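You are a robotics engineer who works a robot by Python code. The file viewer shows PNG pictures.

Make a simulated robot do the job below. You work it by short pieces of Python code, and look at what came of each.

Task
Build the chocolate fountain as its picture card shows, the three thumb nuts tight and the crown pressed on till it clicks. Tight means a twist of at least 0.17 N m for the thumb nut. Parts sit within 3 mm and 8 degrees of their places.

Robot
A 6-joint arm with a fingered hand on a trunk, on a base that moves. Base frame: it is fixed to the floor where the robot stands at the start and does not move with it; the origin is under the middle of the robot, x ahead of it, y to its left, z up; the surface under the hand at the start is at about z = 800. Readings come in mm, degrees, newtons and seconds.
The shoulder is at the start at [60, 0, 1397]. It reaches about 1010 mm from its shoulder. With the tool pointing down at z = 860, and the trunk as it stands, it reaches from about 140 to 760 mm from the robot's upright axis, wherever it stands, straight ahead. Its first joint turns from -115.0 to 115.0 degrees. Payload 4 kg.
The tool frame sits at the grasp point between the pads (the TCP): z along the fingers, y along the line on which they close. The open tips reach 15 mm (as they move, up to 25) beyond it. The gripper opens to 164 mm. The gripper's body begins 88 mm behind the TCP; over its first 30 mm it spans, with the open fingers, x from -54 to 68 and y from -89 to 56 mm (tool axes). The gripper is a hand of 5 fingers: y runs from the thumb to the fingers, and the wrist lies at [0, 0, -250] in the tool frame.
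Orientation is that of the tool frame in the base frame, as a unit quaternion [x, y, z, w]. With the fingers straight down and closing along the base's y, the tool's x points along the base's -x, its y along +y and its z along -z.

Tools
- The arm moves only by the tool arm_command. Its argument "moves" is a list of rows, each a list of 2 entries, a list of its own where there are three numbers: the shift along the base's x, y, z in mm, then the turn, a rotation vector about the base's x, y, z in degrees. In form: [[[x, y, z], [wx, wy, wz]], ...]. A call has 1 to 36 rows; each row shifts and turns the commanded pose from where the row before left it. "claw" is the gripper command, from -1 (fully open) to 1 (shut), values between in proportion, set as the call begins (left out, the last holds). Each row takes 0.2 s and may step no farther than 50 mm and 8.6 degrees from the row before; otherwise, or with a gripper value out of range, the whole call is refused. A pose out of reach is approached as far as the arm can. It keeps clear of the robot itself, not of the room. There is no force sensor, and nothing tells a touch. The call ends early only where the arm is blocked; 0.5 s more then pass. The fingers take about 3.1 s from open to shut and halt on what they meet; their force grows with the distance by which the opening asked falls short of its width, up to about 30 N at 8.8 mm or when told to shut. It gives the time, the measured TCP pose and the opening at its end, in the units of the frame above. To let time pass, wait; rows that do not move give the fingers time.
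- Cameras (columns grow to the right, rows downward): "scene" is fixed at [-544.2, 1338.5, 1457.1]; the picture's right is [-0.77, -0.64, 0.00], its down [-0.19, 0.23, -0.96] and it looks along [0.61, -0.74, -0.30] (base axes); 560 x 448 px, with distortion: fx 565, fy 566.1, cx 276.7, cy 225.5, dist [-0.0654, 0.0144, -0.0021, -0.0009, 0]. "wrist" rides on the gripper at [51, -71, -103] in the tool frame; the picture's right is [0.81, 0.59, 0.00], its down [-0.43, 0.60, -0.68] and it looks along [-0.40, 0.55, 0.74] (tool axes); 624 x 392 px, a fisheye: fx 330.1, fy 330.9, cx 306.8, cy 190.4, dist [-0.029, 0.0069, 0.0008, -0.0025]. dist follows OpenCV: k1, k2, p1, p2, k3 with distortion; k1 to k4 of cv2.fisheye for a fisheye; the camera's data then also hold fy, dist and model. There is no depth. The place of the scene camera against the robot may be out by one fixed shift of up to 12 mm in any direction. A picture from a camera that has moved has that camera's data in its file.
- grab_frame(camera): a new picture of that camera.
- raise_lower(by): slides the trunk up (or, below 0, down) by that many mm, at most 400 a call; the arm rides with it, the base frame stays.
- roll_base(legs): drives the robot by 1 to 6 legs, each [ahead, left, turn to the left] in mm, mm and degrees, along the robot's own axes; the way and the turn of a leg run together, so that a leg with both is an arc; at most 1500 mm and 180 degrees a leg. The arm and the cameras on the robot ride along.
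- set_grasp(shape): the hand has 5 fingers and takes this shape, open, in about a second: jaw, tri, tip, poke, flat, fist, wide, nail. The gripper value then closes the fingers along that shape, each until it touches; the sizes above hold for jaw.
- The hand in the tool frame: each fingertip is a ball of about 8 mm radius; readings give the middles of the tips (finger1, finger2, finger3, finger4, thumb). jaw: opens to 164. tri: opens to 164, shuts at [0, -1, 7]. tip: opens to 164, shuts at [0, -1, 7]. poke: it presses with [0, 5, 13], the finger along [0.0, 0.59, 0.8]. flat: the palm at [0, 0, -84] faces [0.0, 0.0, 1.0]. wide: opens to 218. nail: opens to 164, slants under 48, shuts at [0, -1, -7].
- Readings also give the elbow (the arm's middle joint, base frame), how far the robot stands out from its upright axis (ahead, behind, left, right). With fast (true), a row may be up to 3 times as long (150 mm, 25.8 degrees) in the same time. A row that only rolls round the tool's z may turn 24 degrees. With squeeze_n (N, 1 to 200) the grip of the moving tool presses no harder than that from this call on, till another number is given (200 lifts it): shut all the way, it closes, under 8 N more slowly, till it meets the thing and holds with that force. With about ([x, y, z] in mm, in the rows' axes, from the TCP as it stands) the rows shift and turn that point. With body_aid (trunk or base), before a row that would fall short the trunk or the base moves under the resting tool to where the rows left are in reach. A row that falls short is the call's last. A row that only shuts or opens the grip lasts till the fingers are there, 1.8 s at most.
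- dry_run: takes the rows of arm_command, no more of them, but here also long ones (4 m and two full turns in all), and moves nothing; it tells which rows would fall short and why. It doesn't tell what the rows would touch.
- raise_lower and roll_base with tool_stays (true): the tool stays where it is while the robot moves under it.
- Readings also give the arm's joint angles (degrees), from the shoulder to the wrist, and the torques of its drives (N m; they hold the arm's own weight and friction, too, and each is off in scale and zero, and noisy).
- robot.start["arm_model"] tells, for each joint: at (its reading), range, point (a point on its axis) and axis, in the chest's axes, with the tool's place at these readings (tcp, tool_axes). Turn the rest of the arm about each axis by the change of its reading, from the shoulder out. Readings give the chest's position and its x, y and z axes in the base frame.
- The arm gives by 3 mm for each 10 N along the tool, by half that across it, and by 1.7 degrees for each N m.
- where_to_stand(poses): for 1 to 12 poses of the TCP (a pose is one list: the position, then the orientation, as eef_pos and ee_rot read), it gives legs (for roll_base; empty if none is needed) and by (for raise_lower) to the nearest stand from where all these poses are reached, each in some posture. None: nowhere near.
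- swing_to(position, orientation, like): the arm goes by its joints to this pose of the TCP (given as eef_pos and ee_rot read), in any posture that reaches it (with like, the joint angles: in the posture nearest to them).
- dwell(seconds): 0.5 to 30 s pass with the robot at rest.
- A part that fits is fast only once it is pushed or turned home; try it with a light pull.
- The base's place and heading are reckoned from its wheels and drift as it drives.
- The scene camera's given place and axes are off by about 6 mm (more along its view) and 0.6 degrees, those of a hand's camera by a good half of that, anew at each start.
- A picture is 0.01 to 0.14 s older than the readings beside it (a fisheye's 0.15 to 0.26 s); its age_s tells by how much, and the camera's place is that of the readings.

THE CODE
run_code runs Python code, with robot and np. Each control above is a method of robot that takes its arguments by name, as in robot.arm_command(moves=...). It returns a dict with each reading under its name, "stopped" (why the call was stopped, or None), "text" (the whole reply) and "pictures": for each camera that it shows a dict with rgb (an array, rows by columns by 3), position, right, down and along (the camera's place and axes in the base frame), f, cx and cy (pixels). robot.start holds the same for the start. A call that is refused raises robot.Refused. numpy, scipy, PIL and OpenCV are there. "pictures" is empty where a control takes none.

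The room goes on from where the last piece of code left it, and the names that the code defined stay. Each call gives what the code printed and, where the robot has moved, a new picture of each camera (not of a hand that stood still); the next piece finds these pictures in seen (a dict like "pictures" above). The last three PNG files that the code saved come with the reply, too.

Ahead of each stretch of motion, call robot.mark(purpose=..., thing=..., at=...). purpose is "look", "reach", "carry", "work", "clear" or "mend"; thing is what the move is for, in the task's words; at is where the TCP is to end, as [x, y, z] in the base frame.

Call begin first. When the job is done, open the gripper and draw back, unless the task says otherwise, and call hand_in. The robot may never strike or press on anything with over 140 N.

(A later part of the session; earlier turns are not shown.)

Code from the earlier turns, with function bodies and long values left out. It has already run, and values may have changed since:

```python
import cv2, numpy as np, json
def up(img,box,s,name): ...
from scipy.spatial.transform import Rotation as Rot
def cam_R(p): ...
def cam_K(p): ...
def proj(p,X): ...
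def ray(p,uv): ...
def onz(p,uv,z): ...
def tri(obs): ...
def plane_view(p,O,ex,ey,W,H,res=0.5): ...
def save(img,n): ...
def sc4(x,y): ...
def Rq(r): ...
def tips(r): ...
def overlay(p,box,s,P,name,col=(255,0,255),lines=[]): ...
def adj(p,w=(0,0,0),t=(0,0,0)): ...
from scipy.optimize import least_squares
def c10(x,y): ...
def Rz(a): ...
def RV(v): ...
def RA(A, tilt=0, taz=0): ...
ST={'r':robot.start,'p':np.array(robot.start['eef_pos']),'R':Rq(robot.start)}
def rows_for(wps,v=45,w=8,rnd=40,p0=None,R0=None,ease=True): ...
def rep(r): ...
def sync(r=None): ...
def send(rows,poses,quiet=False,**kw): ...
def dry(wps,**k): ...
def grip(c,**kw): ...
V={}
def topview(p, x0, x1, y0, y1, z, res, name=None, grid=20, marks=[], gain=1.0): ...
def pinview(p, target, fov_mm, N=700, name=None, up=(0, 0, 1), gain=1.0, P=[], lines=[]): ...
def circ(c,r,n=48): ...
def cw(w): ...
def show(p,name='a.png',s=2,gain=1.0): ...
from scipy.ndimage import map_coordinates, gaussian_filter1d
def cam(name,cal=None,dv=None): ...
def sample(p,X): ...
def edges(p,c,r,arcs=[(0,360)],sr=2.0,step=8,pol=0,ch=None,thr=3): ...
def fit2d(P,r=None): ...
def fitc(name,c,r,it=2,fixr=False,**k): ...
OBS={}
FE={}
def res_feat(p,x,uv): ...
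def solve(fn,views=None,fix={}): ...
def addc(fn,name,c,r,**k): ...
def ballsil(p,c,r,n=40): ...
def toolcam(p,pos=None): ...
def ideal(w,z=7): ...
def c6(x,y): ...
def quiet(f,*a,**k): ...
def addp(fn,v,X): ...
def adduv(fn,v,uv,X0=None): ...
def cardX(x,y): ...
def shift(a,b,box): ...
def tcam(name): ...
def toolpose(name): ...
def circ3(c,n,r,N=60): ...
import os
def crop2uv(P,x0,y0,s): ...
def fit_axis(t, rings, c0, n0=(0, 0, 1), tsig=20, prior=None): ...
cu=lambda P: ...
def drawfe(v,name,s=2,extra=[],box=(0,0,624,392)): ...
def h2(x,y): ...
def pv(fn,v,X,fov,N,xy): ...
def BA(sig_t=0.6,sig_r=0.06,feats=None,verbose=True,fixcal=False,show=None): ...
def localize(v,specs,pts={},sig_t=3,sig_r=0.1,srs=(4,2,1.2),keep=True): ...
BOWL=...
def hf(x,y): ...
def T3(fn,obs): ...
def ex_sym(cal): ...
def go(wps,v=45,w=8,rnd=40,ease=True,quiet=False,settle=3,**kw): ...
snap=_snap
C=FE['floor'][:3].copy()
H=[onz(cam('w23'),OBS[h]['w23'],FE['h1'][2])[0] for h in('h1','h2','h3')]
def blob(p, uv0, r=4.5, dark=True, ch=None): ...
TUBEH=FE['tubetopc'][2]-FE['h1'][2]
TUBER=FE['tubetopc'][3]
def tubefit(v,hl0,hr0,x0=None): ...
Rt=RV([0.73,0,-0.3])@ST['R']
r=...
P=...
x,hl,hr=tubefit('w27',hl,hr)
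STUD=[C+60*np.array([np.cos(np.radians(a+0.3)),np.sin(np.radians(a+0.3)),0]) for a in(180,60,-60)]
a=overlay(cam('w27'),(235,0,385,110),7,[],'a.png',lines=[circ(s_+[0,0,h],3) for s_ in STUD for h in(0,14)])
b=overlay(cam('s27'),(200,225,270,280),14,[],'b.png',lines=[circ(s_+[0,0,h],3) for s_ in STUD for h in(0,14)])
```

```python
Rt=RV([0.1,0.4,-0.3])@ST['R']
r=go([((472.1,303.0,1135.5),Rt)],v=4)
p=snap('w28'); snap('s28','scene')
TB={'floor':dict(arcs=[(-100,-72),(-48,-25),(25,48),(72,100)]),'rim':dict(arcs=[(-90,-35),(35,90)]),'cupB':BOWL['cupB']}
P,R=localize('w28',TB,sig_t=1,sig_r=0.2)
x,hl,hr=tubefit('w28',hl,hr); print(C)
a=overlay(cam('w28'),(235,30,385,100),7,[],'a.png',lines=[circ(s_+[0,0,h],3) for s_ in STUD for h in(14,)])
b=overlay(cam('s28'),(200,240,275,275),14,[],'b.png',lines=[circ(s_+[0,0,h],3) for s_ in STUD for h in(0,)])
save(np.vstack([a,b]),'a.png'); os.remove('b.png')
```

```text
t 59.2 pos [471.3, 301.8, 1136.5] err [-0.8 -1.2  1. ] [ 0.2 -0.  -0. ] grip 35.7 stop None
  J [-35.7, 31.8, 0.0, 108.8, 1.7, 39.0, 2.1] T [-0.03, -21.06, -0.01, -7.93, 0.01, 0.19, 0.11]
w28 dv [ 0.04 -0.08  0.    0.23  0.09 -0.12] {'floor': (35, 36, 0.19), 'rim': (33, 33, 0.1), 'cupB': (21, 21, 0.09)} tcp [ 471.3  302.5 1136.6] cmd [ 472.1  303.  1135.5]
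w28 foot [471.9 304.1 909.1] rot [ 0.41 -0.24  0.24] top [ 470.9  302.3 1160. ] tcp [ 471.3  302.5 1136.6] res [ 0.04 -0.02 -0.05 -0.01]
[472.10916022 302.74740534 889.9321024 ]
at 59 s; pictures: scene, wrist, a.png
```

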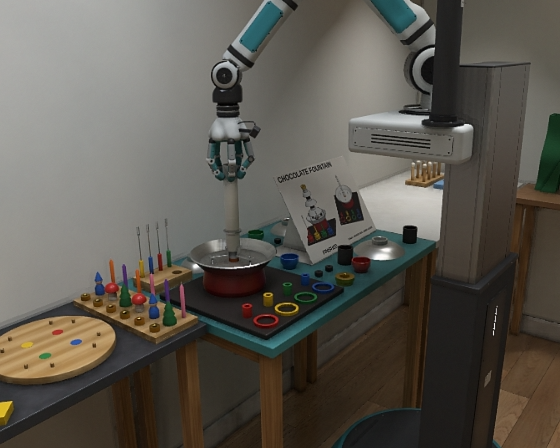

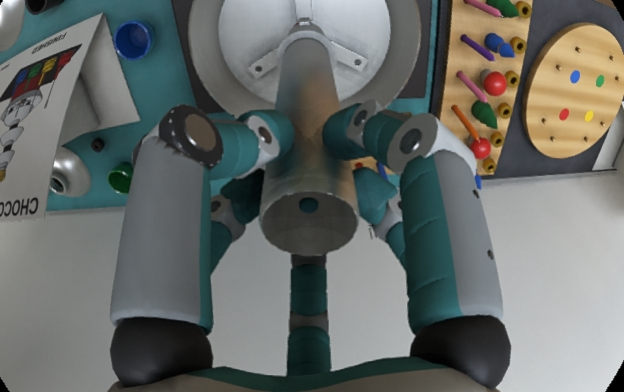

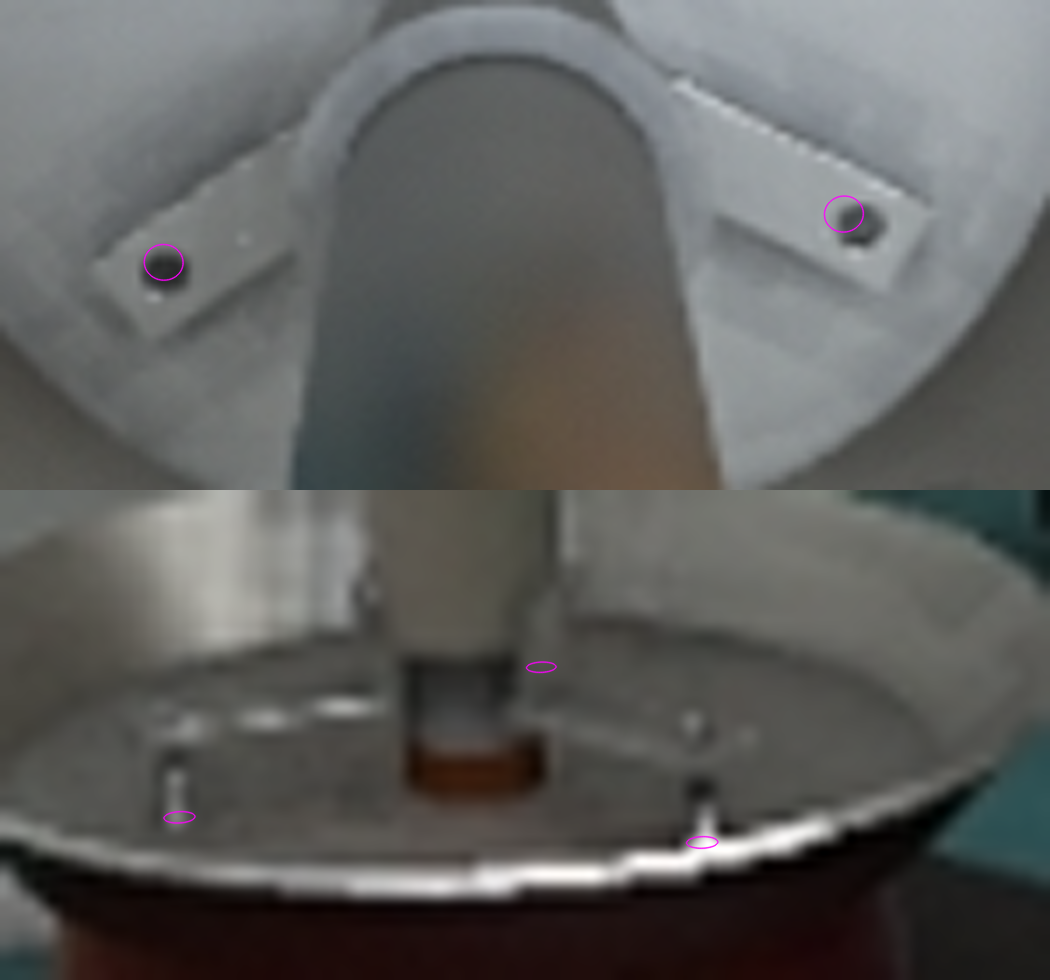

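```python
Rt=RV([-0.15,0,0])@ST['R']
r=go([((472.1,302.3,1134.5),Rt),((472.1,302.3,1126),None)],v=3,rnd=0,settle=2)
if r['eef_pos'][2]-ST['p'][2]<2.6:
    r=go([((472.1,302.3,1118),None)],v=4)
print(r['fingertips'])
p=snap('w29'); snap('s29','scene')
P,R=localize('w29',TB,sig_t=1,sig_r=0.2)
x,hl,hr=tubefit('w29',hl,hr); print(C)
a=overlay(cam('w29'),(235,30,385,100),7,[],'a.png',lines=[circ(s_+[0,0,h],3) for s_ in STUD for h in(14,)])
b=overlay(cam('s29'),(200,240,275,275),14,[],'b.png',lines=[circ(s_+[0,0,h],3) for s_ in STUD for h in(0,)])
save(np.vstack([a,b]),'a.png'); os.remove('b.png')
```

```text
t 60.7 pos [472.3, 303.2, 1132.0] err [0.2 0.9 6. ] [ 0.4 -0.1 -0. ] grip 36.2 stop None
  J [-35.7, 32.6, 0.0, 108.6, 1.7, 38.4, 2.0] T [1.89, -16.12, -0.42, -5.0, -0.55, 0.05, 0.07]
[[21.9, -7.3, 6.5], [13.9, 19.8, 6.1], [-13.1, 18.4, 5.1], [-21.3, -7.2, 6.2], [-0.1, -23.8, 5.3]]
w29 dv [-0.05 -0.08 -0.08  0.15 -0.1   0.87] {'floor': (35, 35, 0.2), 'rim': (32, 32, 0.14), 'cupB': (21, 21, 0.09)} tcp [ 471.6  302.8 1131.8] cmd [ 472.1  302.3 1126. ]
w29 foot [470.8 301.9 904.9] rot [-0.26  0.15  0.11] top [ 471.5  303.1 1155.8] tcp [ 471.6  302.8 1131.8] res [ 0.02 -0.01 -0.02 -0.01]
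[472.10916022 302.74740534 889.9321024 ]
at 61 s; pictures: scene, wrist, a.png
```

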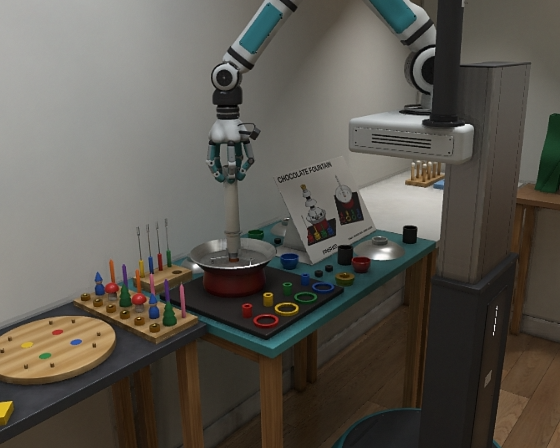

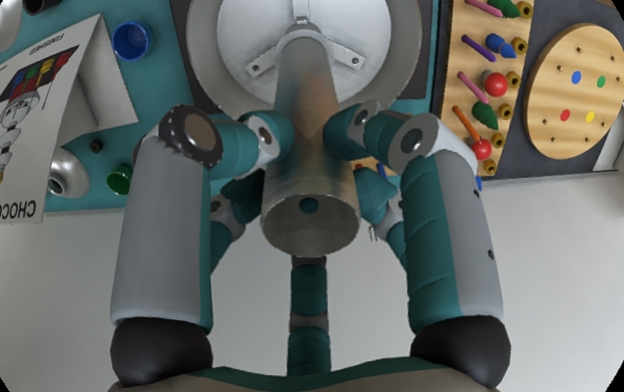

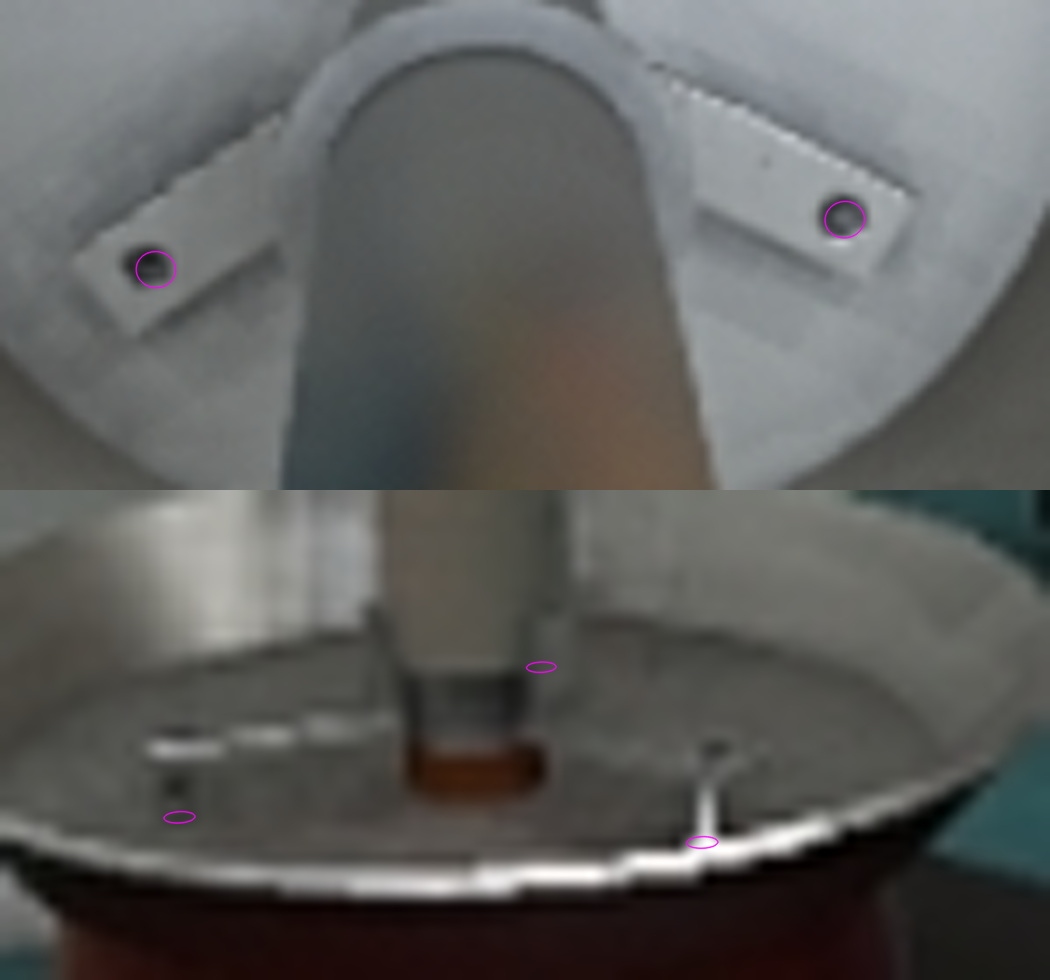

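```python
robot.mark(purpose='mend',thing='tube',at=[473,303,1134])
r=go([((472.1,302.3,1133),None),((473.2,302.9,1133),None)],v=7,rnd=0)
p=snap('w30'); snap('s30','scene')
P,R=localize('w30',TB,sig_t=1,sig_r=0.2)
x,hl,hr=tubefit('w30',hl,hr); print(C)
a=overlay(cam('w30'),(235,30,385,100),7,[],'a.png',lines=[circ(s_+[0,0,h],3) for s_ in STUD for h in(14,)])
b=overlay(cam('s30'),(200,240,275,275),14,[],'b.png',lines=[circ(s_+[0,0,h],3) for s_ in STUD for h in(0,)])
save(np.vstack([a,b]),'a.png'); os.remove('b.png')
```

```text
t 61.8 pos [472.0, 302.7, 1131.5] err [-1.2 -0.2 -1.5] [ 0.3  0.1 -0.1] grip 36.1 stop None
  J [-35.6, 32.5, 0.0, 108.4, 1.6, 39.0, 2.1] T [-0.18, -21.56, 0.11, -6.97, -0.04, 0.08, 0.0]
w30 dv [ 0.05 -0.07 -0.03  0.3  -0.13 -0.63] {'floor': (36, 36, 0.11), 'rim': (33, 33, 0.21), 'cupB': (21, 21, 0.1)} tcp [ 472.8  302.2 1132.8] cmd [ 473.2  302.9 1133. ]
w30 foot [471.4 303.2 905.4] rot [0.29 0.36 0.04] top [ 473.   302.  1156.3] tcp [ 472.8  302.2 1132.8] res [ 0.19 -0.03 -0.2  -0.01]
[472.10916022 302.74740534 889.9321024 ]
at 62 s; pictures: scene, wrist, a.png
```

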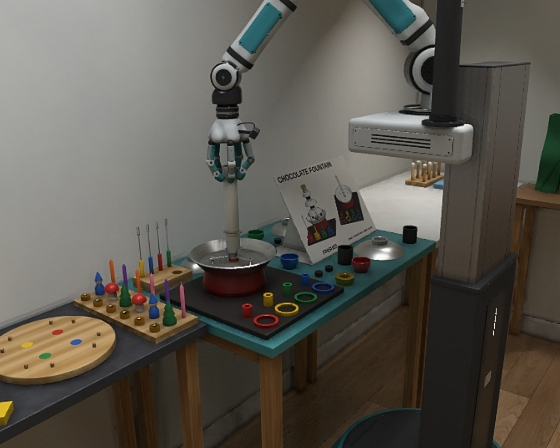

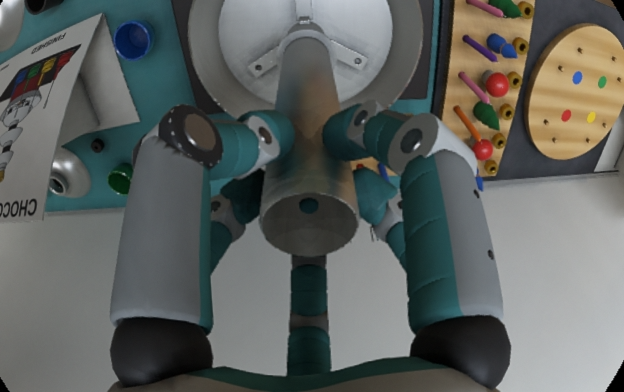

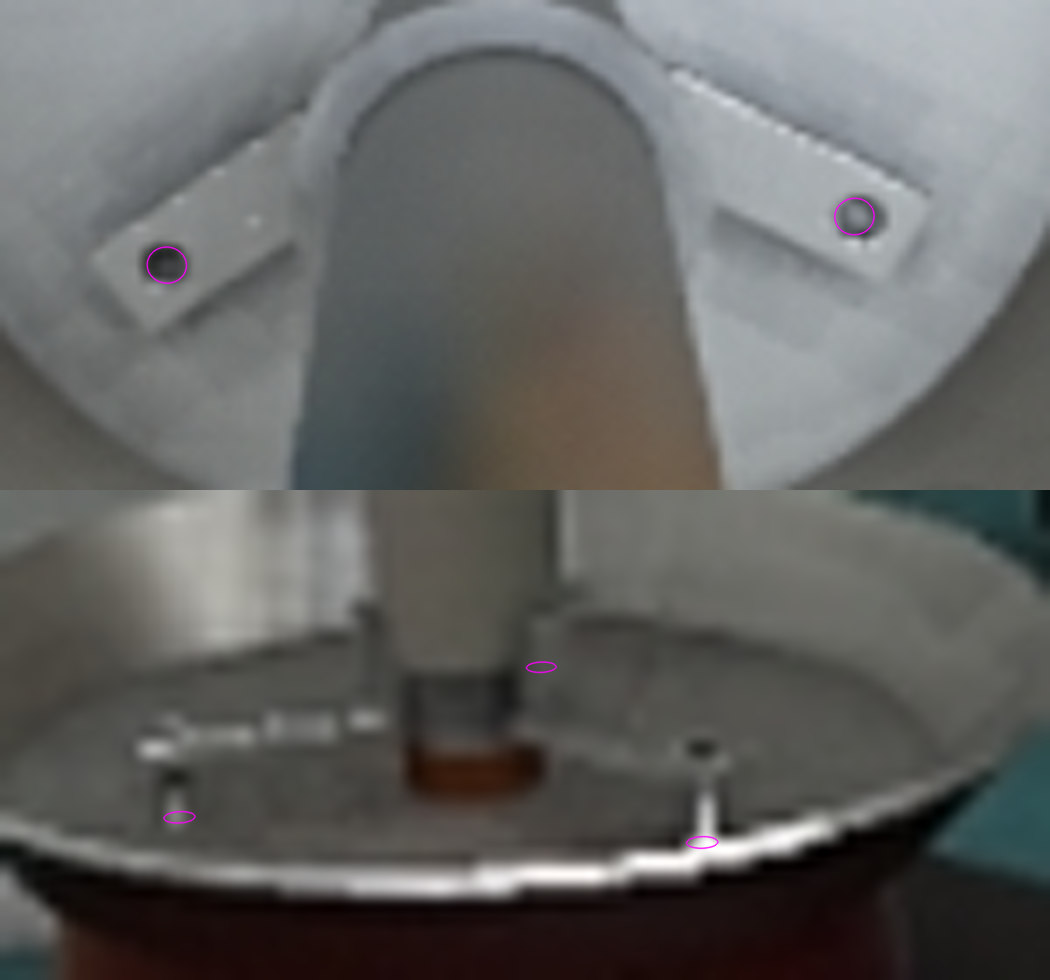

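```python
robot.mark(purpose='carry',thing='tube',at=[473,303,1119])
r=go([((473.3,302.8,1128),None)],v=2.5,settle=1)
if r['eef_pos'][2]-ST['p'][2]<2.3:
    r=go([((473.3,302.8,1118),None)],v=4)
print(r['fingertips'])
p=snap('w31'); snap('s31','scene')
P,R=localize('w31',TB,sig_t=1,sig_r=0.2)
x,hl,hr=tubefit('w31',hl,hr); print(C)
a=overlay(cam('w31'),(235,30,385,100),7,[],'a.png',lines=[circ(s_+[0,0,h],3) for s_ in STUD for h in(14,)])
b=overlay(cam('s31'),(200,240,275,275),14,[],'b.png',lines=[circ(s_+[0,0,h],3) for s_ in STUD for h in(0,)])
save(np.vstack([a,b]),'a.png'); os.remove('b.png')
```

```text
t 63.0 pos [471.5, 303.4, 1129.4] err [-1.8  0.6  1.4] [ 0.1  0.1 -0. ] grip 36.1 stop None
  J [-35.7, 33.1, 0.0, 108.1, 1.5, 38.7, 2.3] T [-0.6, -20.66, -0.52, -8.59, -0.05, 0.11, 0.02]
t 64.5 pos [471.1, 302.7, 1118.3] err [-2.2 -0.1  0.3] [ 0.1  0.1 -0. ] grip 36.1 stop None
  J [-35.8, 34.2, 0.0, 108.3, 1.5, 37.3, 2.3] T [0.25, -20.36, -0.28, -6.93, -0.07, 0.21, 0.12]
[[21.9, -7.3, 6.5], [13.0, 19.0, 5.7], [-13.3, 19.2, 5.5], [-21.3, -7.2, 6.2], [-0.1, -24.7, 5.8]]
w31 dv [ 0.11  0.04  0.09 -0.11  0.34 -0.08] {'floor': (35, 35, 0.2), 'rim': (30, 30, 0.19), 'cupB': (21, 21, 0.1)} tcp [ 471.9  302.8 1118.5] cmd [ 473.3  302.8 1118. ]
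w31 foot [472.7 303.3 890.8] rot [ 0.16 -0.13 -0.11] top [ 472.1  302.7 1141.7] tcp [ 471.9  302.8 1118.5] res [-0.23  0.02  0.21 -0.01]
[472.10916022 302.74740534 889.9321024 ]
at 65 s; pictures: scene, wrist, a.png
```

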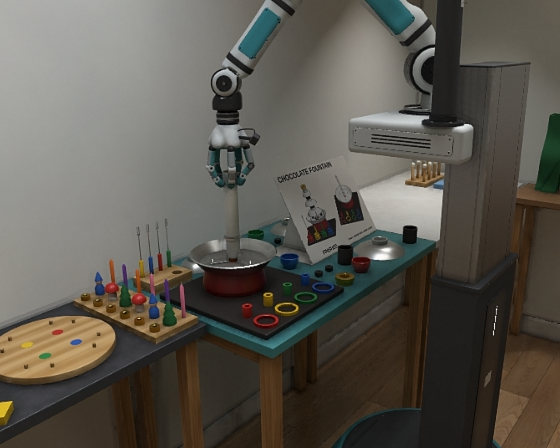

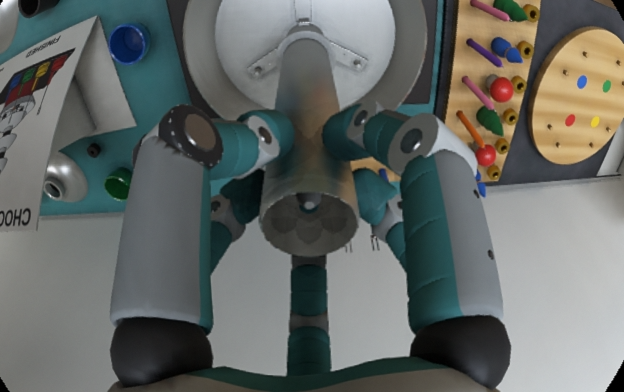

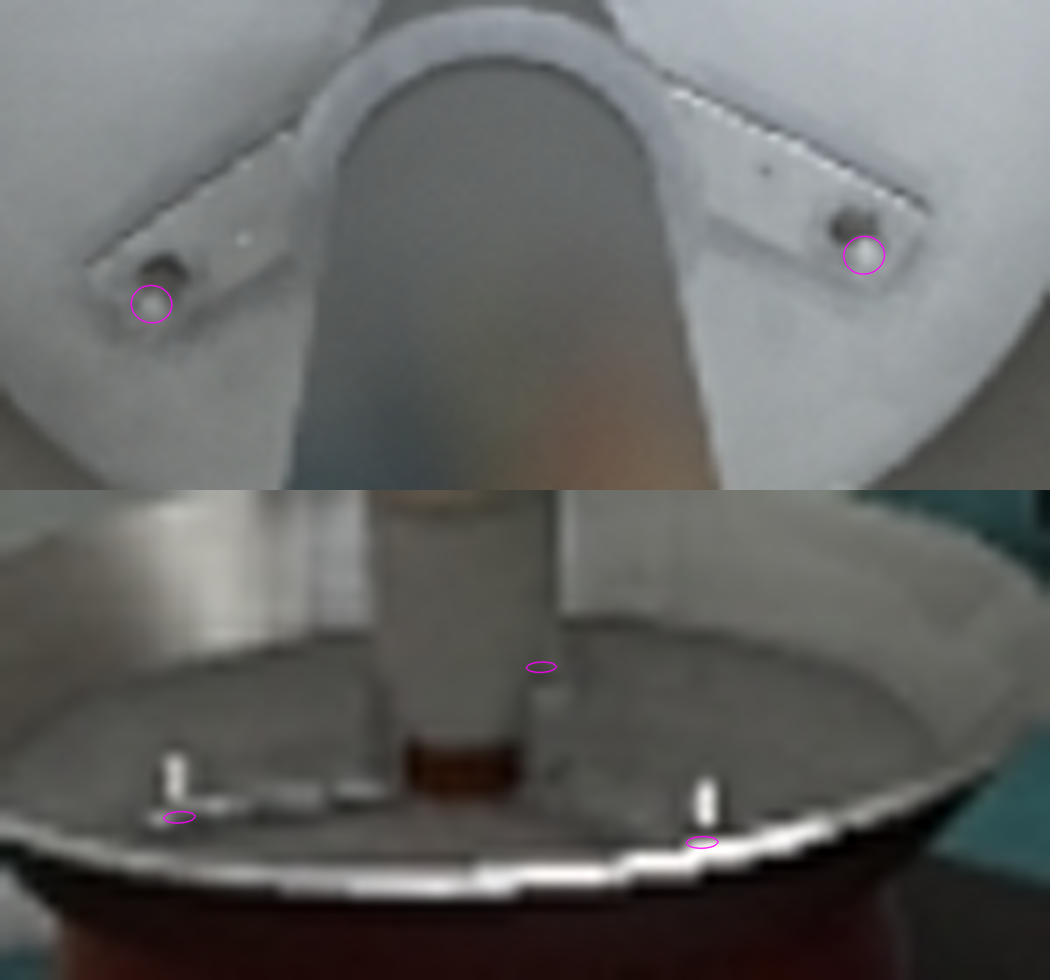

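```python
robot.mark(purpose='work',thing='tube',at=[473,303,1115])
r=go([((473.3,302.8,1115),None)],v=4,settle=0)
robot.mark(purpose='clear',thing='tube',at=[473,303,1175])
r=grip(cw(60))
def RL(A,th,lean):
    # hand leans by th toward azimuth lean (wrist displaced that way)
    return RA(A,th,lean+180)
print(RL(16,13,160)[:,2])
r=go([((473,302.8,1178),None)],v=35,settle=0,quiet=True)
robot.mark(purpose='reach',thing='thumb nut',at=[340,80,880])
wp=[((400,150,1150),RL(10,6,160)),((335,82,885),RL(16,13,160))]
r=go(wp,rnd=80)
p=snap('w32'); snap('s32','scene'); show(p)
topview(cam('w32'),305,385,0,110,813,0.15,'b.png',grid=10,gain=1.6);
```

```text
t 65.1 pos [471.5, 302.7, 1118.0] err [-1.8 -0.1  3. ] [ 0.2  0.  -0. ] grip 36.4 stop None
  J [-35.7, 34.3, 0.0, 108.2, 1.5, 37.3, 2.2] T [1.82, -18.3, 0.15, -5.8, -0.11, 0.14, 0.02]
t 66.5 pos [470.3, 302.5, 1116.1] err [-3.  -0.3  1.1] [ 0.3  0.1 -0.1] grip 61.5 stop None
  J [-35.7, 34.6, 0.0, 108.3, 1.7, 37.0, 2.1] T [-0.34, -20.95, -0.34, -6.85, -0.1, 0.14, 0.03]
  tips [[36.5, -11.5, 7.1], [21.4, 30.6, 6.7], [-22.3, 29.8, 6.0], [-35.7, -12.5, 6.0], [0.5, -39.2, 5.5]]
[ 0.21138485 -0.07693779 -0.97437006]
t 71.3 pos [332.8, 79.9, 885.8] err [-2.2 -2.1  0.8] [-0.1  0.2 -0.3] grip 60.9 stop None
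  J [-24.1, 62.3, 0.0, 136.0, -160.9, 28.9, 134.8] T [-0.5, -17.11, -0.25, 1.85, 0.06, 0.31, -0.1]
at 71 s; pictures: scene, wrist, a.png, b.png
```

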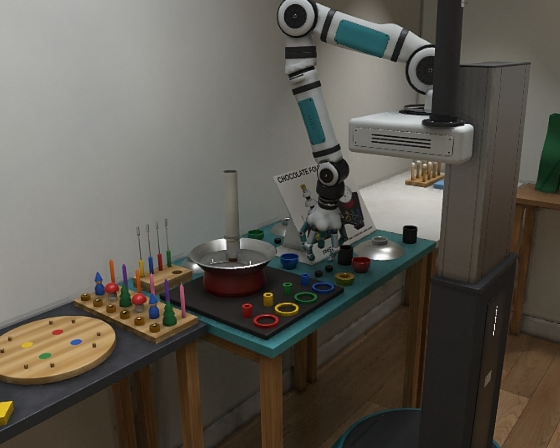

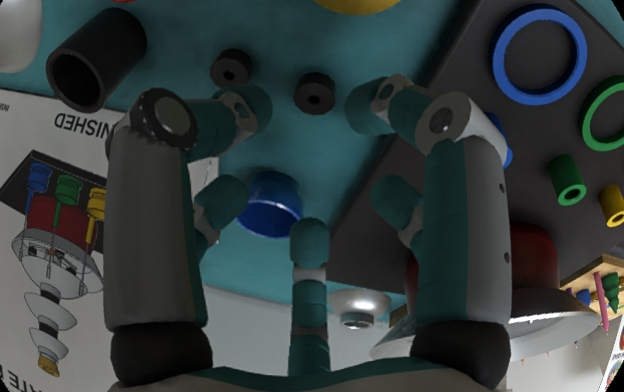

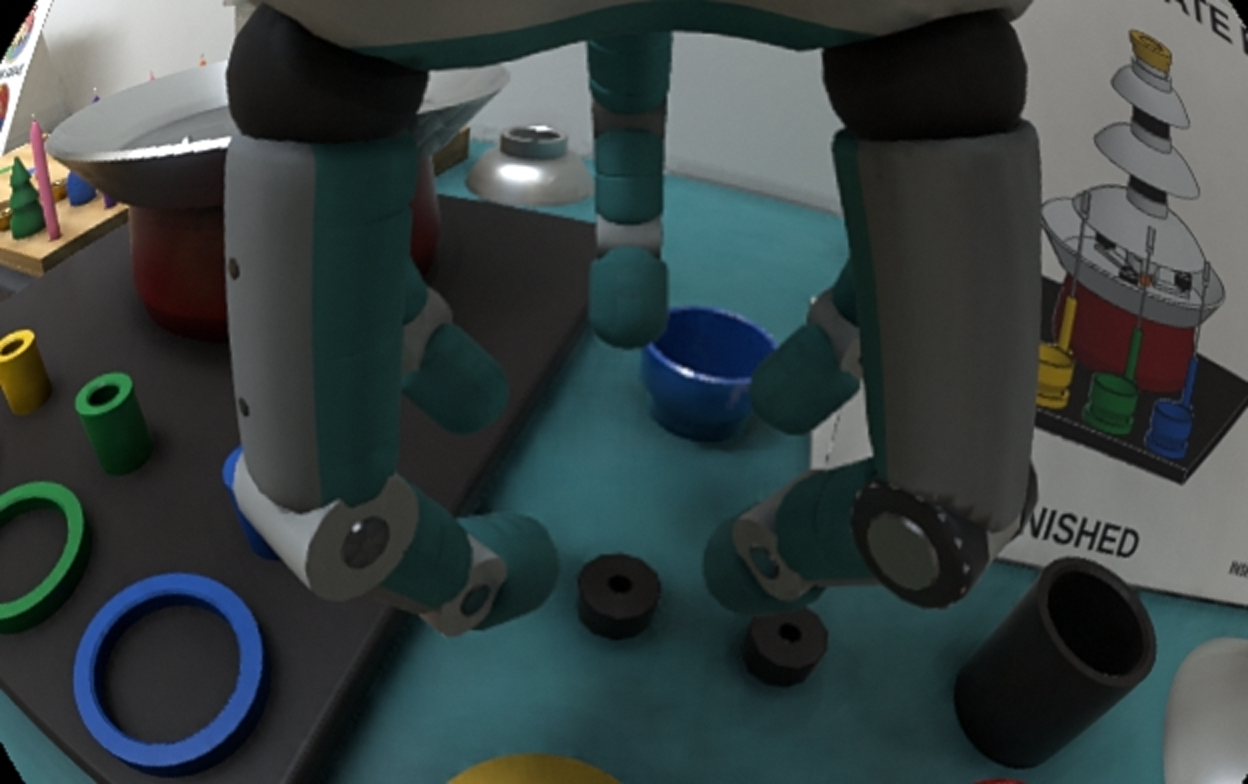

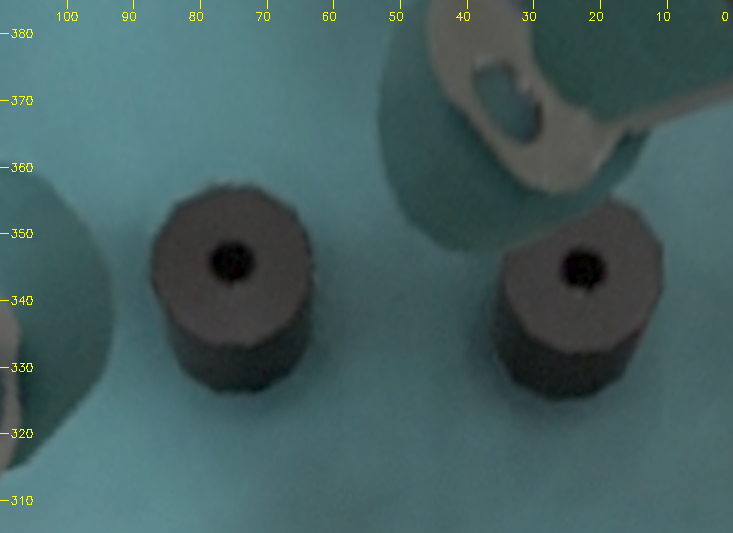

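```python
AM=robot.start['arm_model']; JI=[0,1,3,4,5,6]
def FK(q,chest):
    R=np.eye(3); t=np.zeros(3); pts=[]; axs=[]
    for i in JI:
        a=np.array(AM['axis'][i],float); a/=np.linalg.norm(a); o=np.array(AM['point'][i],float)
        pts.append(R@o+t+chest); axs.append(R@a)
        Ri=RV(a*(q[i]-AM['at'][i])); t=R@(o-Ri@o)+t; R=R@Ri
    return R@np.array(AM['tcp'])+t+chest,R@np.array(AM['tool_axes']).T,pts,axs
def IK(p,R,q,chest,it=30):
    q=np.array(q,float)
    for k in range(it):
        p0,R0,pts,axs=FK(q,chest); e=np.r_[p-p0,200*Rot.from_matrix(R@R0.T).as_rotvec()]
        if np.linalg.norm(e)<0.05: break
        J=np.array([np.r_[np.cross(a,p0-o),200*a] for o,a in zip(pts,axs)]).T
        dq=np.linalg.solve(J.T@J+1*np.eye(6),J.T@e); m=np.abs(dq).max()
        q[JI]+=np.degrees(dq*min(1,0.2/m))
    return q,np.linalg.norm(e)
def plan(wps,dz=0,q0=None,p0=None,R0=None,every=False,**k):
    rows,poses=rows_for(wps,v=12,w=2,p0=p0,R0=R0,ease=False,**k); q=ST['r']['joint angles'] if q0 is None else q0; ch=np.array(ST['r']['chest position'])+[0,0,dz]; Q=[]; em=0
    for p,R in poses:
        q,e=IK(p,R,q,ch); Q.append(q); em=max(em,e)
    Q=np.array(Q); print('end',np.round(q[JI]),'min',np.round(Q[:,JI].min(0)),'max',np.round(Q[:,JI].max(0)),'step',np.round(np.abs(np.diff(Q,axis=0)).max(),1) if len(Q)>1 else 0,'err',round(em,1)); return q
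r=ST['r']; print(FK(r['joint angles'],np.array(r['chest position']))[0],r['eef_pos'],r['chest position'])
addc('nut1c','w32',(345.3,75.2,813),12,pol=-1,ch=(1,-1,0),thr=0.5)
addc('nut2c','w32',(344.3,22.5,813),12,pol=-1,ch=(1,-1,0),thr=0.5,arcs=[(70,340)])
addp('nut1','w32',(345.6,75.2,813)); addp('nut2','w32',(344.6,22.5,813))
addc('ringB','w32',FE['ringB'][:3],30.4,ch=(0,0,1),pol=-1,sr=3)
addc('ringG','w32',FE['ringG'][:3],30.4,ch=(0,1,0),pol=-1,sr=3,arcs=[(-100,10)],step=4)
adduv('sockG','w32',hf(106,391)); adduv('sockY','w32',hf(17,345))
addc('cupB','w32',FE['cupB'][:3],29.2,arcs=[(-50,40)],sr=3,step=4,ch=(0,1,-1),pol=1)
adduv('t3top','w32',hf(534,133))
BA(sig_t=0.7,sig_r=0.1,show=['floor','rim','seal2','h1','nut1','nut2','ringB','seal_o','crown']); C=FE['floor'][:3].copy()
solve('nut1c',fix={2:FE['nut1'][2]}); solve('nut2c',fix={2:FE['nut1'][2]})
N1=FE['nut1c']; overlay(cam('w32'),(200,30,360,130),7,[],'a.png',lines=[circ(FE[k][:3]-[0,0,h],FE[k][3]) for k in('nut1c','nut2c') for h in(0,12)]);
```

```text
[331.60345255  81.80045085 887.69798043] [332.8, 79.9, 885.8] [0.8, 3.6, 1397.1]
w32 c [345.13  75.18 813.  ] r 12.39 n 40 / 44 mad 0.22
w32 c [344.44  22.77 813.  ] r 12.31 n 27 / 28 mad 0.29
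w32 c [259.07 176.81 823.84] r 30.06 n 45 / 45 mad 0.07
w32 c [257.95 258.04 824.24] r 29.77 n 28 / 28 mad 0.1
w32 c [463.86  69.46 833.29] r 25.71 n 20 / 22 mad 0.17
cost 152.0 w [ 0.19 -0.13  0.01 -1.06 -1.82 -2.43] sd [0.09 0.09 0.09 0.37 2.12 2.46] s [ 1.06 -0.21 -0.28 -2.81 10.2   1.15]
  {'w0': [-0.4, -0.9, 0.1], 'w1': [0.2, 1.9, -0.5], 'w12': [0.2, 0.1, 0.9], 'w13': [0.1, 0.6, 0.0], 'w14': [-0.5, 0.6, -1.0], 'w16': [-0.3, -0.1, -0.1], 'w18': [3.7, 1.3, -1.5], 'w2': [-0.2, -0.1, 0.7], 'w20': [0.0, -0.1, -0.5], 'w21': [-0.3, -0.6, 0.5], 'w22': [0.2, 0.1, -0.0], 'w23': [-0.5, 0.3, 0.1], 'w24': [0.3, 0.0, -0.9], 'w26': [0.2, 0.2, 0.1], 'w27': [0.4, -0.0, -0.0], 'w28': [0.1, 0.0, -0.1], 'w29': [0.1, -0.3, 0.9], 'w3': [0.6, 0.1, -0.3], 'w30': [0.2, -0.2, -0.5], 'w31': [-0.3, 0.5, -0.2], 'w32': [-0.0, 0.4, 0.2], 'w7': [0.3, 0.0, 0.9], 'w8': [-2.0, -6.7, 1.4]}
  seal_o [ 365.5 -334.9  809.    14.1]
  rim [472.7 302.6 915.1 119.9]
  floor [472.4 302.4 891.5  92.7]
  ringB [259.4 177.7 825.   30.1]
  crown [257.5  70.7 821.3  28. ]
  nut1 [345.4  76.  814.9]
  nut2 [344.3  23.5 815.2]
  seal2 [471.3 302.  902.4  13.9]
  h1 [635.   92.6 801.1]
 bad []
nut1c [344.9   75.93 814.92  12.38] {'w32': 0.41}
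nut2c [344.28  23.82 814.92  12.32] {'w32': 0.85}
at 71 s; pictures: a.png
```

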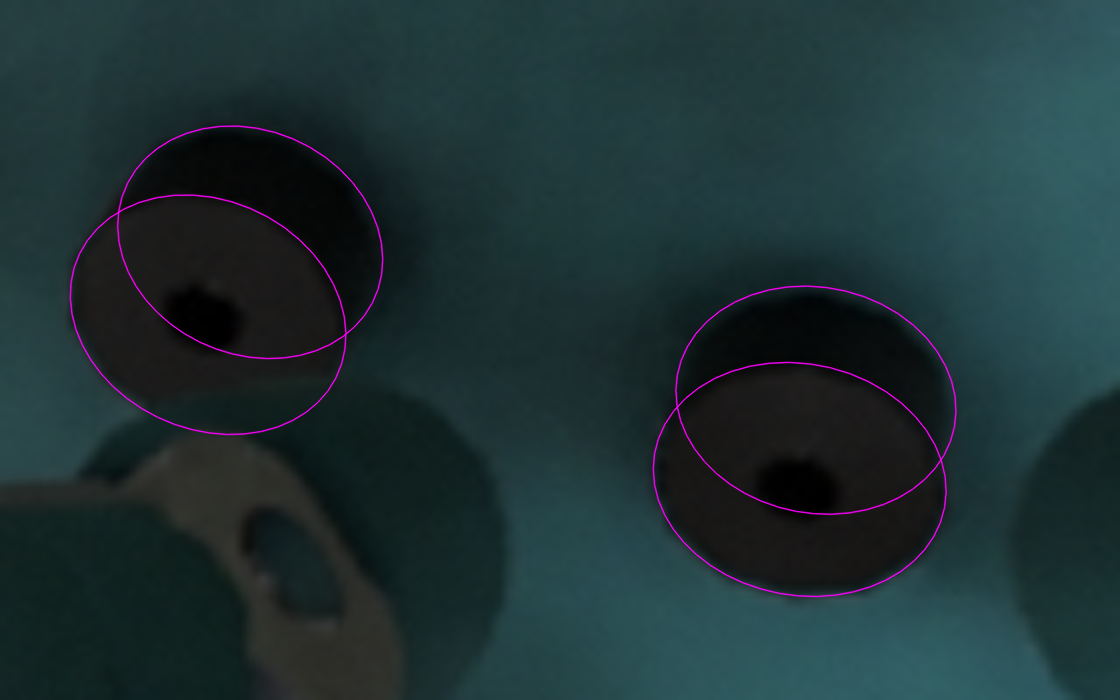

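```python
OBS['cupB'].pop('w32')
STUD=[C+60*np.array([np.cos(np.radians(a+0.2)),np.sin(np.radians(a+0.2)),0]) for a in(180,60,-60)]
Rn=RL(16,13,160)
tgt=np.array([346.2,76,813.2])-6.5*Rn[:,2]; print(tgt)
plan([(tgt,Rn)])
robot.mark(purpose='reach',thing='thumb nut',at=np.round(tgt).tolist())
r=go([(tgt+[0,1,25],Rn),(tgt+[1.5,1,2],None)],v=20,rnd=10,claw=cw(37))
p=snap('w33'); P,R=toolpose('w33'); print(P,'ring centre',P+6.5*R[:,2],r['fingertips'])
topview(cam('w33'),315,380,40,115,813.3,0.1,'a.png',grid=10,gain=1.8,marks=[(346.2,76,12.4)]);
```

```text
[344.8259985   76.50009565 819.53340542]
end [ -22.   74.  126. -163.   31.  134.] min [ -23.   65.  126. -163.   29.  134.] max [ -22.   74.  134. -162.   31.  134.] step 2.0 err 0.0
t 73.0 pos [344.0, 77.2, 822.3] err [-2.3 -0.3  0.8] [-0.1  0.2 -0.3] grip 36.6 stop None
  J [-22.6, 73.3, 0.0, 126.3, -162.2, 30.2, 134.7] T [-0.34, -18.18, -0.19, 2.62, -0.09, 0.27, 0.09]
[345.43310108  76.4880545  822.32399796] ring centre [346.78509034  75.95892539 815.98821486] [[25.2, -8.8, 5.8], [14.3, 20.9, 6.2], [-14.9, 20.4, 6.7], [-24.6, -7.4, 6.9], [0.0, -26.3, 5.9]]
at 73 s; pictures: scene, wrist, a.png
```

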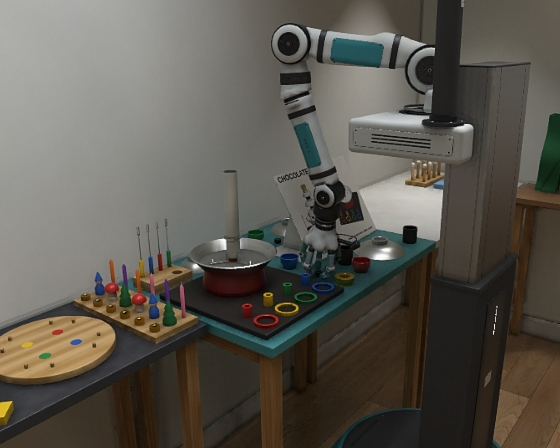

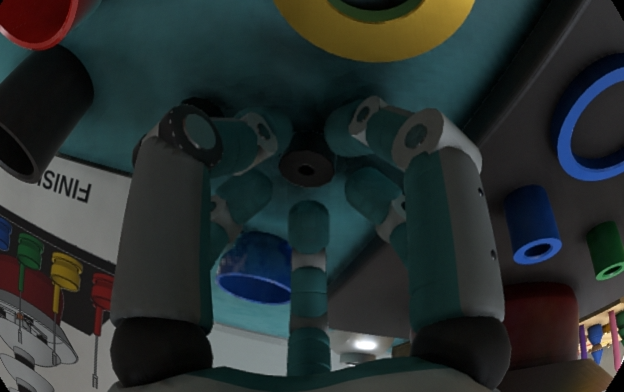

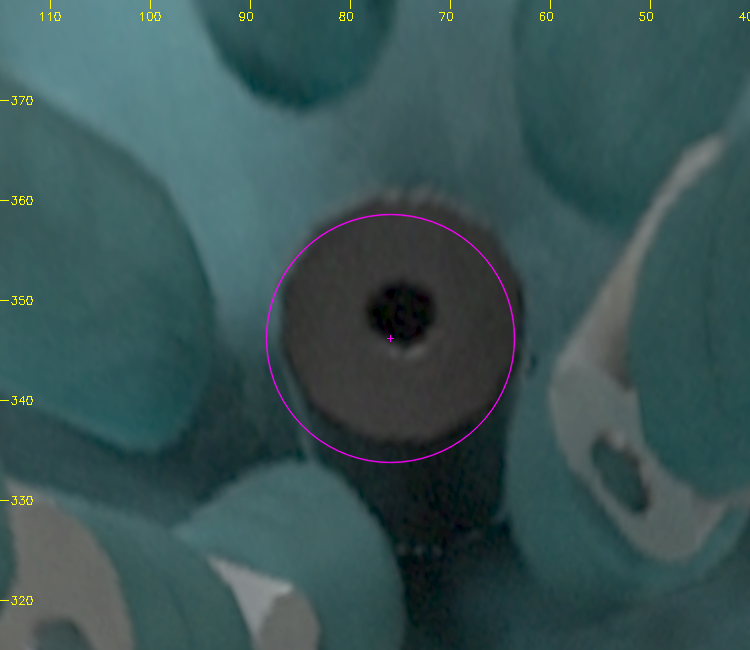

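```python
r=go([(ST['p']+[-0.7,-0.7,-2.6],None)],settle=0)
r=grip(1,squeeze_n=8)
snap('w34')
robot.mark(purpose='carry',thing='thumb nut',at=[345,77,850])
r=go([(ST['p']+[0,0,30],None)],v=12); print(r['fingertips'])
snap('w35')
def gam(im,g): return np.clip(255*(im/255.)**(1/g),0,255).astype(np.uint8)
save(gam(np.hstack([cv2.resize(V[n]['rgb'][115:215,260:360],None,fx=7,fy=7,interpolation=cv2.INTER_CUBIC) for n in('w34','w35')]),1.8),'a.png')
```

```text
t 73.5 pos [343.9, 77.8, 820.3] err [-1.7  1.   1.4] [-0.1  0.2 -0.3] grip 36.9 stop None
  J [-22.6, 73.7, 0.0, 126.0, -162.3, 30.4, 134.8] T [0.47, -18.37, -0.26, 1.56, -0.14, 0.28, 0.04]
t 74.6 pos [344.3, 77.9, 820.2] err [-1.3  1.1  1.3] [-0.1  0.2 -0.3] grip 21.1 stop None
  J [-22.6, 73.8, 0.0, 126.0, -162.3, 30.4, 134.8] T [0.04, -18.43, -0.92, 1.6, -0.06, 0.32, 0.02]
  tips [[17.3, -6.3, 7.1], [10.9, 14.4, 7.1], [-11.1, 14.6, 7.1], [-16.8, -6.5, 7.1], [0.1, -19.2, 5.6]]
t 76.4 pos [343.6, 78.7, 850.5] err [-2.   1.9  1.6] [-0.1  0.2 -0.3] grip 21.2 stop None
  J [-22.6, 68.5, 0.0, 130.3, -161.8, 29.5, 134.2] T [-0.38, -17.3, -0.29, 1.68, -0.03, 0.3, 0.08]
[[18.0, -6.4, 6.1], [9.7, 14.5, 5.4], [-9.8, 14.5, 6.2], [-17.7, -6.1, 6.5], [0.0, -17.5, 5.9]]
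at 76 s; pictures: scene, wrist, a.png
```

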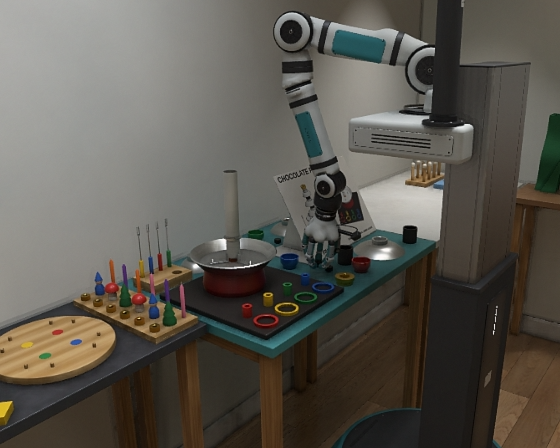

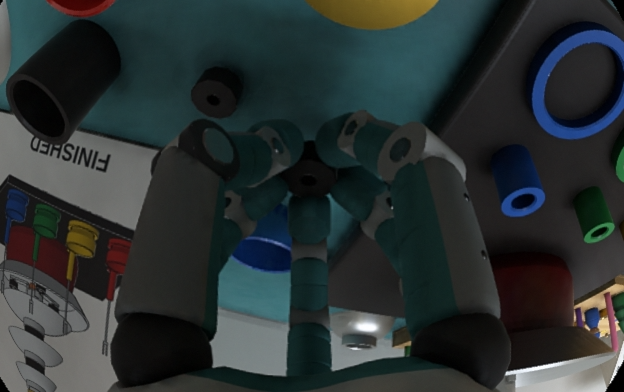

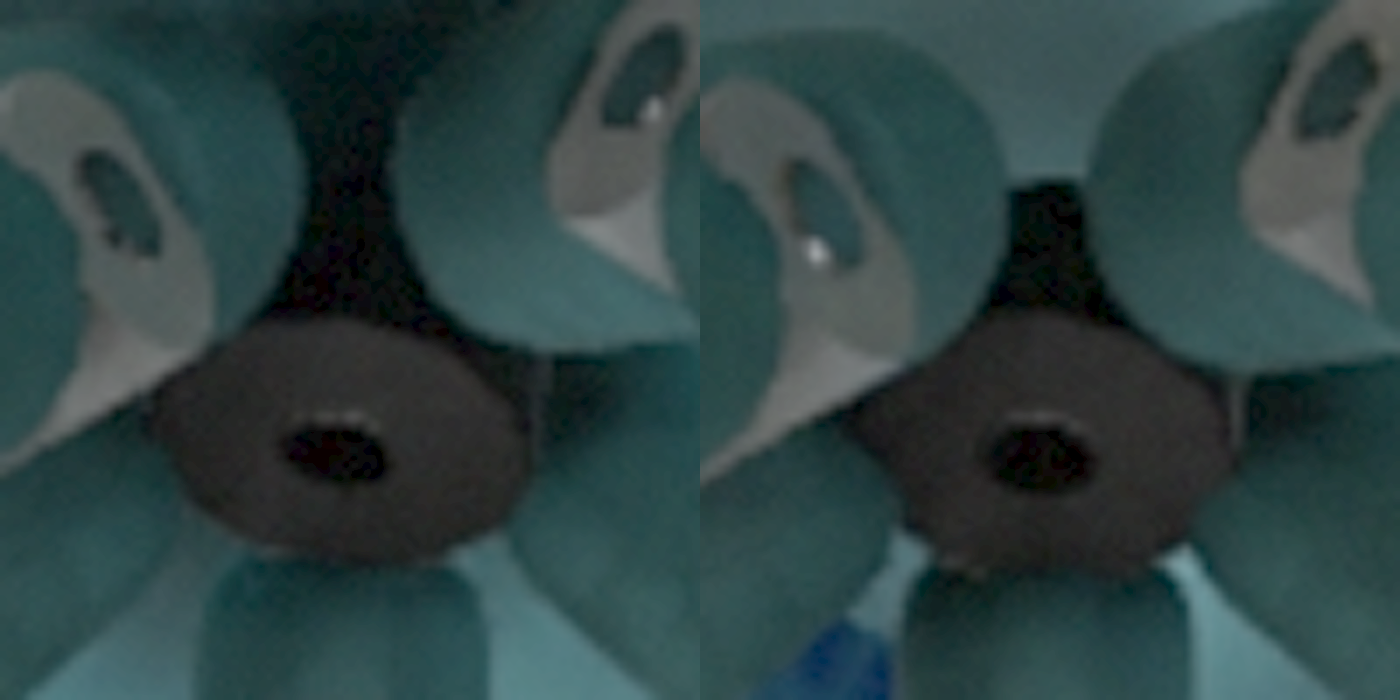

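```python
cu=lambda P: crop2uv(P,260,115,7)
p=cam('w34')
r34=[(0,12.2,cu([(152,420),(185,485),(240,535),(330,560),(410,565),(480,535),(525,480),(525,440),(480,378),(420,338),(340,316),(270,320),(200,360)])),(0,3.3,cu([(282,448),(335,424),(390,465),(340,486)]))]
c,n=fit_axis(p,r34,(345,76,815),n0=(0,0,-1)); print(c,n)
p=cam('w35')
r35=[(0,12.2,cu([(152,425),(215,525),(245,552),(490,530),(535,462),(525,405),(480,362),(400,322),(335,308),(290,316)])),(0,3.3,cu([(280,460),(340,425),(398,460),(340,494)])),(12,12.2,cu([(325,189),(370,180)]))]
c,n=fit_axis(p,r35,(345,76,845),n0=(0,0,-1)); print(c,n)
P,R=toolpose('w35'); NC=R.T@(c-P); NN=R.T@n; print(NC,NN,np.degrees(np.arccos(NN[2])))
a=overlay(p,(260,115,360,215),7,[],'a.png',lines=[circ3(c+h*n,n,r) for h,r,_ in r35]); save(gam(a,1.8),'a.png')
R1=RL(36,13,180)
for dz in(0,-100,-200): plan([((335,100,960),None),((380,260,985),R1),(STUD[0]+[0,0,40],R1)],dz=dz)
```

```text
fit [ 3.5397e+02  7.8030e+01  8.1083e+02  7.0000e-01 -1.4200e+00] sd [1.68 0.37 1.39 0.94 1.05] rms 0.34
[353.96935561  78.02995314 810.82586458] [ 0.02477714  0.01219285 -0.99961864]
fit [349.36  77.6  843.51  -1.97  -4.46] sd [1.13 0.22 0.96 1.73 0.86] rms 0.41
[349.3596744   77.60469111 843.51292466] [ 0.07774422 -0.03437935 -0.9963804 ]
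[-2.85038477  4.11148075  8.06897591] [ 0.13233607 -0.04431945  0.99021359] 8.022397484176686
end [-45.  55. 115. -85.   9.  57.] min [ -45.   44.  115. -162.    9.   57.] max [-22.  67. 141. -85.  29. 134.] step 6.0 err 0.0
end [-45.  40. 122. -44.  13.  16.] min [ -45.   24.  122. -156.   10.   14.] max [-22.  47. 150. -43.  22. 127.] step 8.1 err 0.0
end [-45.  24. 125. -24.  23.  -6.] min [ -45.    2.  125. -120.    9.  -10.] max [-22.  24. 154. -21.  26.  90.] step 15.5 err 0.0
at 76 s; pictures: a.png
```

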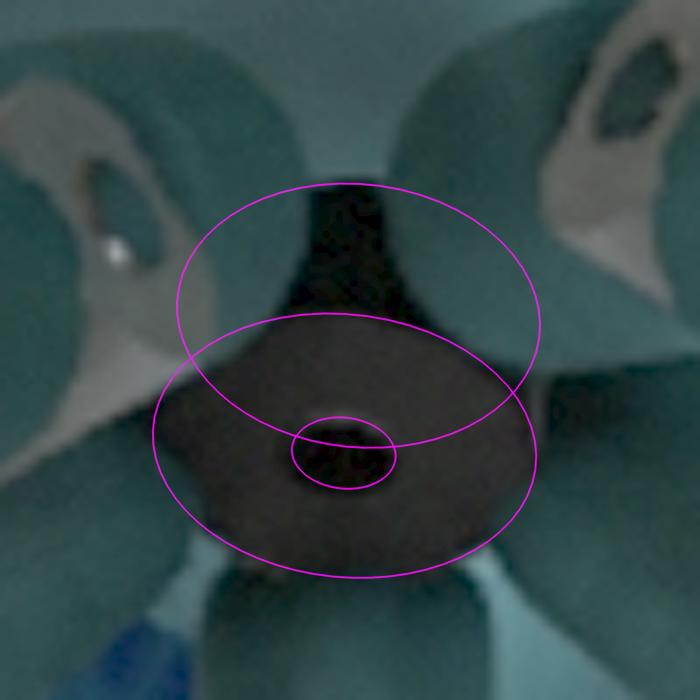

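```python
def tipc(r):
    T=np.array(r['fingertips']); c,rr,res=fit2d(T[:,:2]); return np.r_[c,T[:,2].mean()],rr
aR=np.array([-0.5878,0.809,0]); aL=np.array([0.809,0.5878,0])
for v,X in[('w12',C),('w21',C),('w31',C),('w29',C)]:
    P,R=toolpose(v); c,rr=tipc(V[v]['r']); X=np.array([X[0],X[1],P[2]-6.5]); d=R.T@(X-P)-c
    print(v,np.round(c,1),round(rr,1),'radial',round(d@aR,1),'lat',round(d@aL,1))
for v in('w34','w35'): print(tipc(V[v]['r']))
# nut on the table: hole centre rays from w32,w33,w34
h33=proj(cam('w33'),(348.4,74.9,813.3))[0]
print(tri([(cam('w32'),OBS['nut1']['w32'][0]),(cam('w33'),h33),(cam('w1'),OBS['nut1']['w1'][0]),(cam('s0'),OBS['nut1']['s0'][0])]))
print(FE['nut1'],FE['nut2'])
```

```text
w12 [2.1 1.1 6. ] 18.5 radial 2.7 lat 1.4
w21 [0.7 2.1 6.3] 18.3 radial 1.7 lat -1.0
w31 [-0.2 -0.2  5.9] 23.3 radial 1.0 lat -0.1
w29 [ 1.  -0.2  5.8] 23.4 radial 1.9 lat -0.9
(array([-0.10390505, -0.39485679,  6.8       ]), np.float64(18.45918378885746))
(array([ 0.03462489, -0.95348534,  6.02      ]), np.float64(18.328079752618383))
(array([345.69938081,  75.85877062, 814.58519065]), [array([-0.2, -0. ]), array([ 3.3, -1. ]), array([-0.4,  0.4]), array([ 0.2, -0.3])])
[345.35787236  75.99421712 814.91840367] [344.27909855  23.49801578 815.16552939]
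at 76 s; pictures: none, as the robot has not moved
```

```python
def nutfit(v,top,hole,bot,x0=260,y0=115,s=7):
    cu=lambda P: crop2uv(P,x0,y0,s); p=cam(v); P,R=toolpose(v); tc,_=tipc(V[v]['r'])
    rings=[(0,11.8,cu(top)),(0,3.2,cu(hole))]+([(12,11.8,cu(bot))] if len(bot) else [])
    pr=lambda x: [((R.T@(x[:3]-P)-tc)@aR-1.6)/0.5]
    c,n=fit_axis(p,rings,P+R@[0,0,4],n0=(0,0,-1),prior=pr); return R.T@(c-P),R.T@n
NC,NN=nutfit('w35',[(152,425),(215,525),(245,552),(490,530),(535,462),(525,405),(480,362),(400,322),(335,308),(290,316)],[(280,460),(340,425),(398,460),(340,494)],[(325,189),(370,180)])
print(NC,NN); NB=NC+12*NN
R1=RL(36,12.5,180); print(R1@NN)
tgt=STUD[0]+[0,0,14+14]-R1@NB; print(tgt)
robot.mark(purpose='carry',thing='thumb nut',at=np.round(tgt).tolist())
wp=[((338,100,950),None),((372,270,985),R1),(tgt+[-12,0,25],R1),(tgt+[0.5,0,0],None)]
plan(wp)
r=go(wp,v=30,rnd=40); print(r['fingertips'])
p=snap('w36'); snap('s36','scene'); show(p,gain=1.3)
up(V['s36']['rgb'],(195,160,305,280),8,'b.png')
```

```text
fit [345.06  76.96 847.11  -0.94  -4.44] sd [0.76 0.15 0.7  1.81 0.73] rms 0.42
[-0.72925156  1.21049401  3.72398117] [ 0.14371504 -0.03032486  0.98915438]
[ 0.07150219  0.01556973 -0.99731892]
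[409.71878079 301.1199244  934.84771033]
end [-45.  55. 115. -81.   9.  54.] min [ -46.   44.  115. -162.    9.   51.] max [-22.  67. 140. -77.  29. 134.] step 7.4 err 0.0
t 79.7 pos [407.2, 301.6, 934.1] err [-3.   0.5 -0.7] [-0.1  0.1  0.2] grip 20.8 stop None
  J [-45.6, 54.3, 0.0, 115.6, -82.1, 8.9, 54.8] T [0.07, -20.61, -0.39, -3.44, -0.13, 0.24, 0.0]
[[16.9, -6.5, 6.1], [9.7, 14.5, 5.4], [-11.2, 13.1, 6.8], [-17.7, -6.1, 6.5], [-0.5, -18.7, 7.4]]
at 80 s; pictures: scene, wrist, a.png, b.png
```

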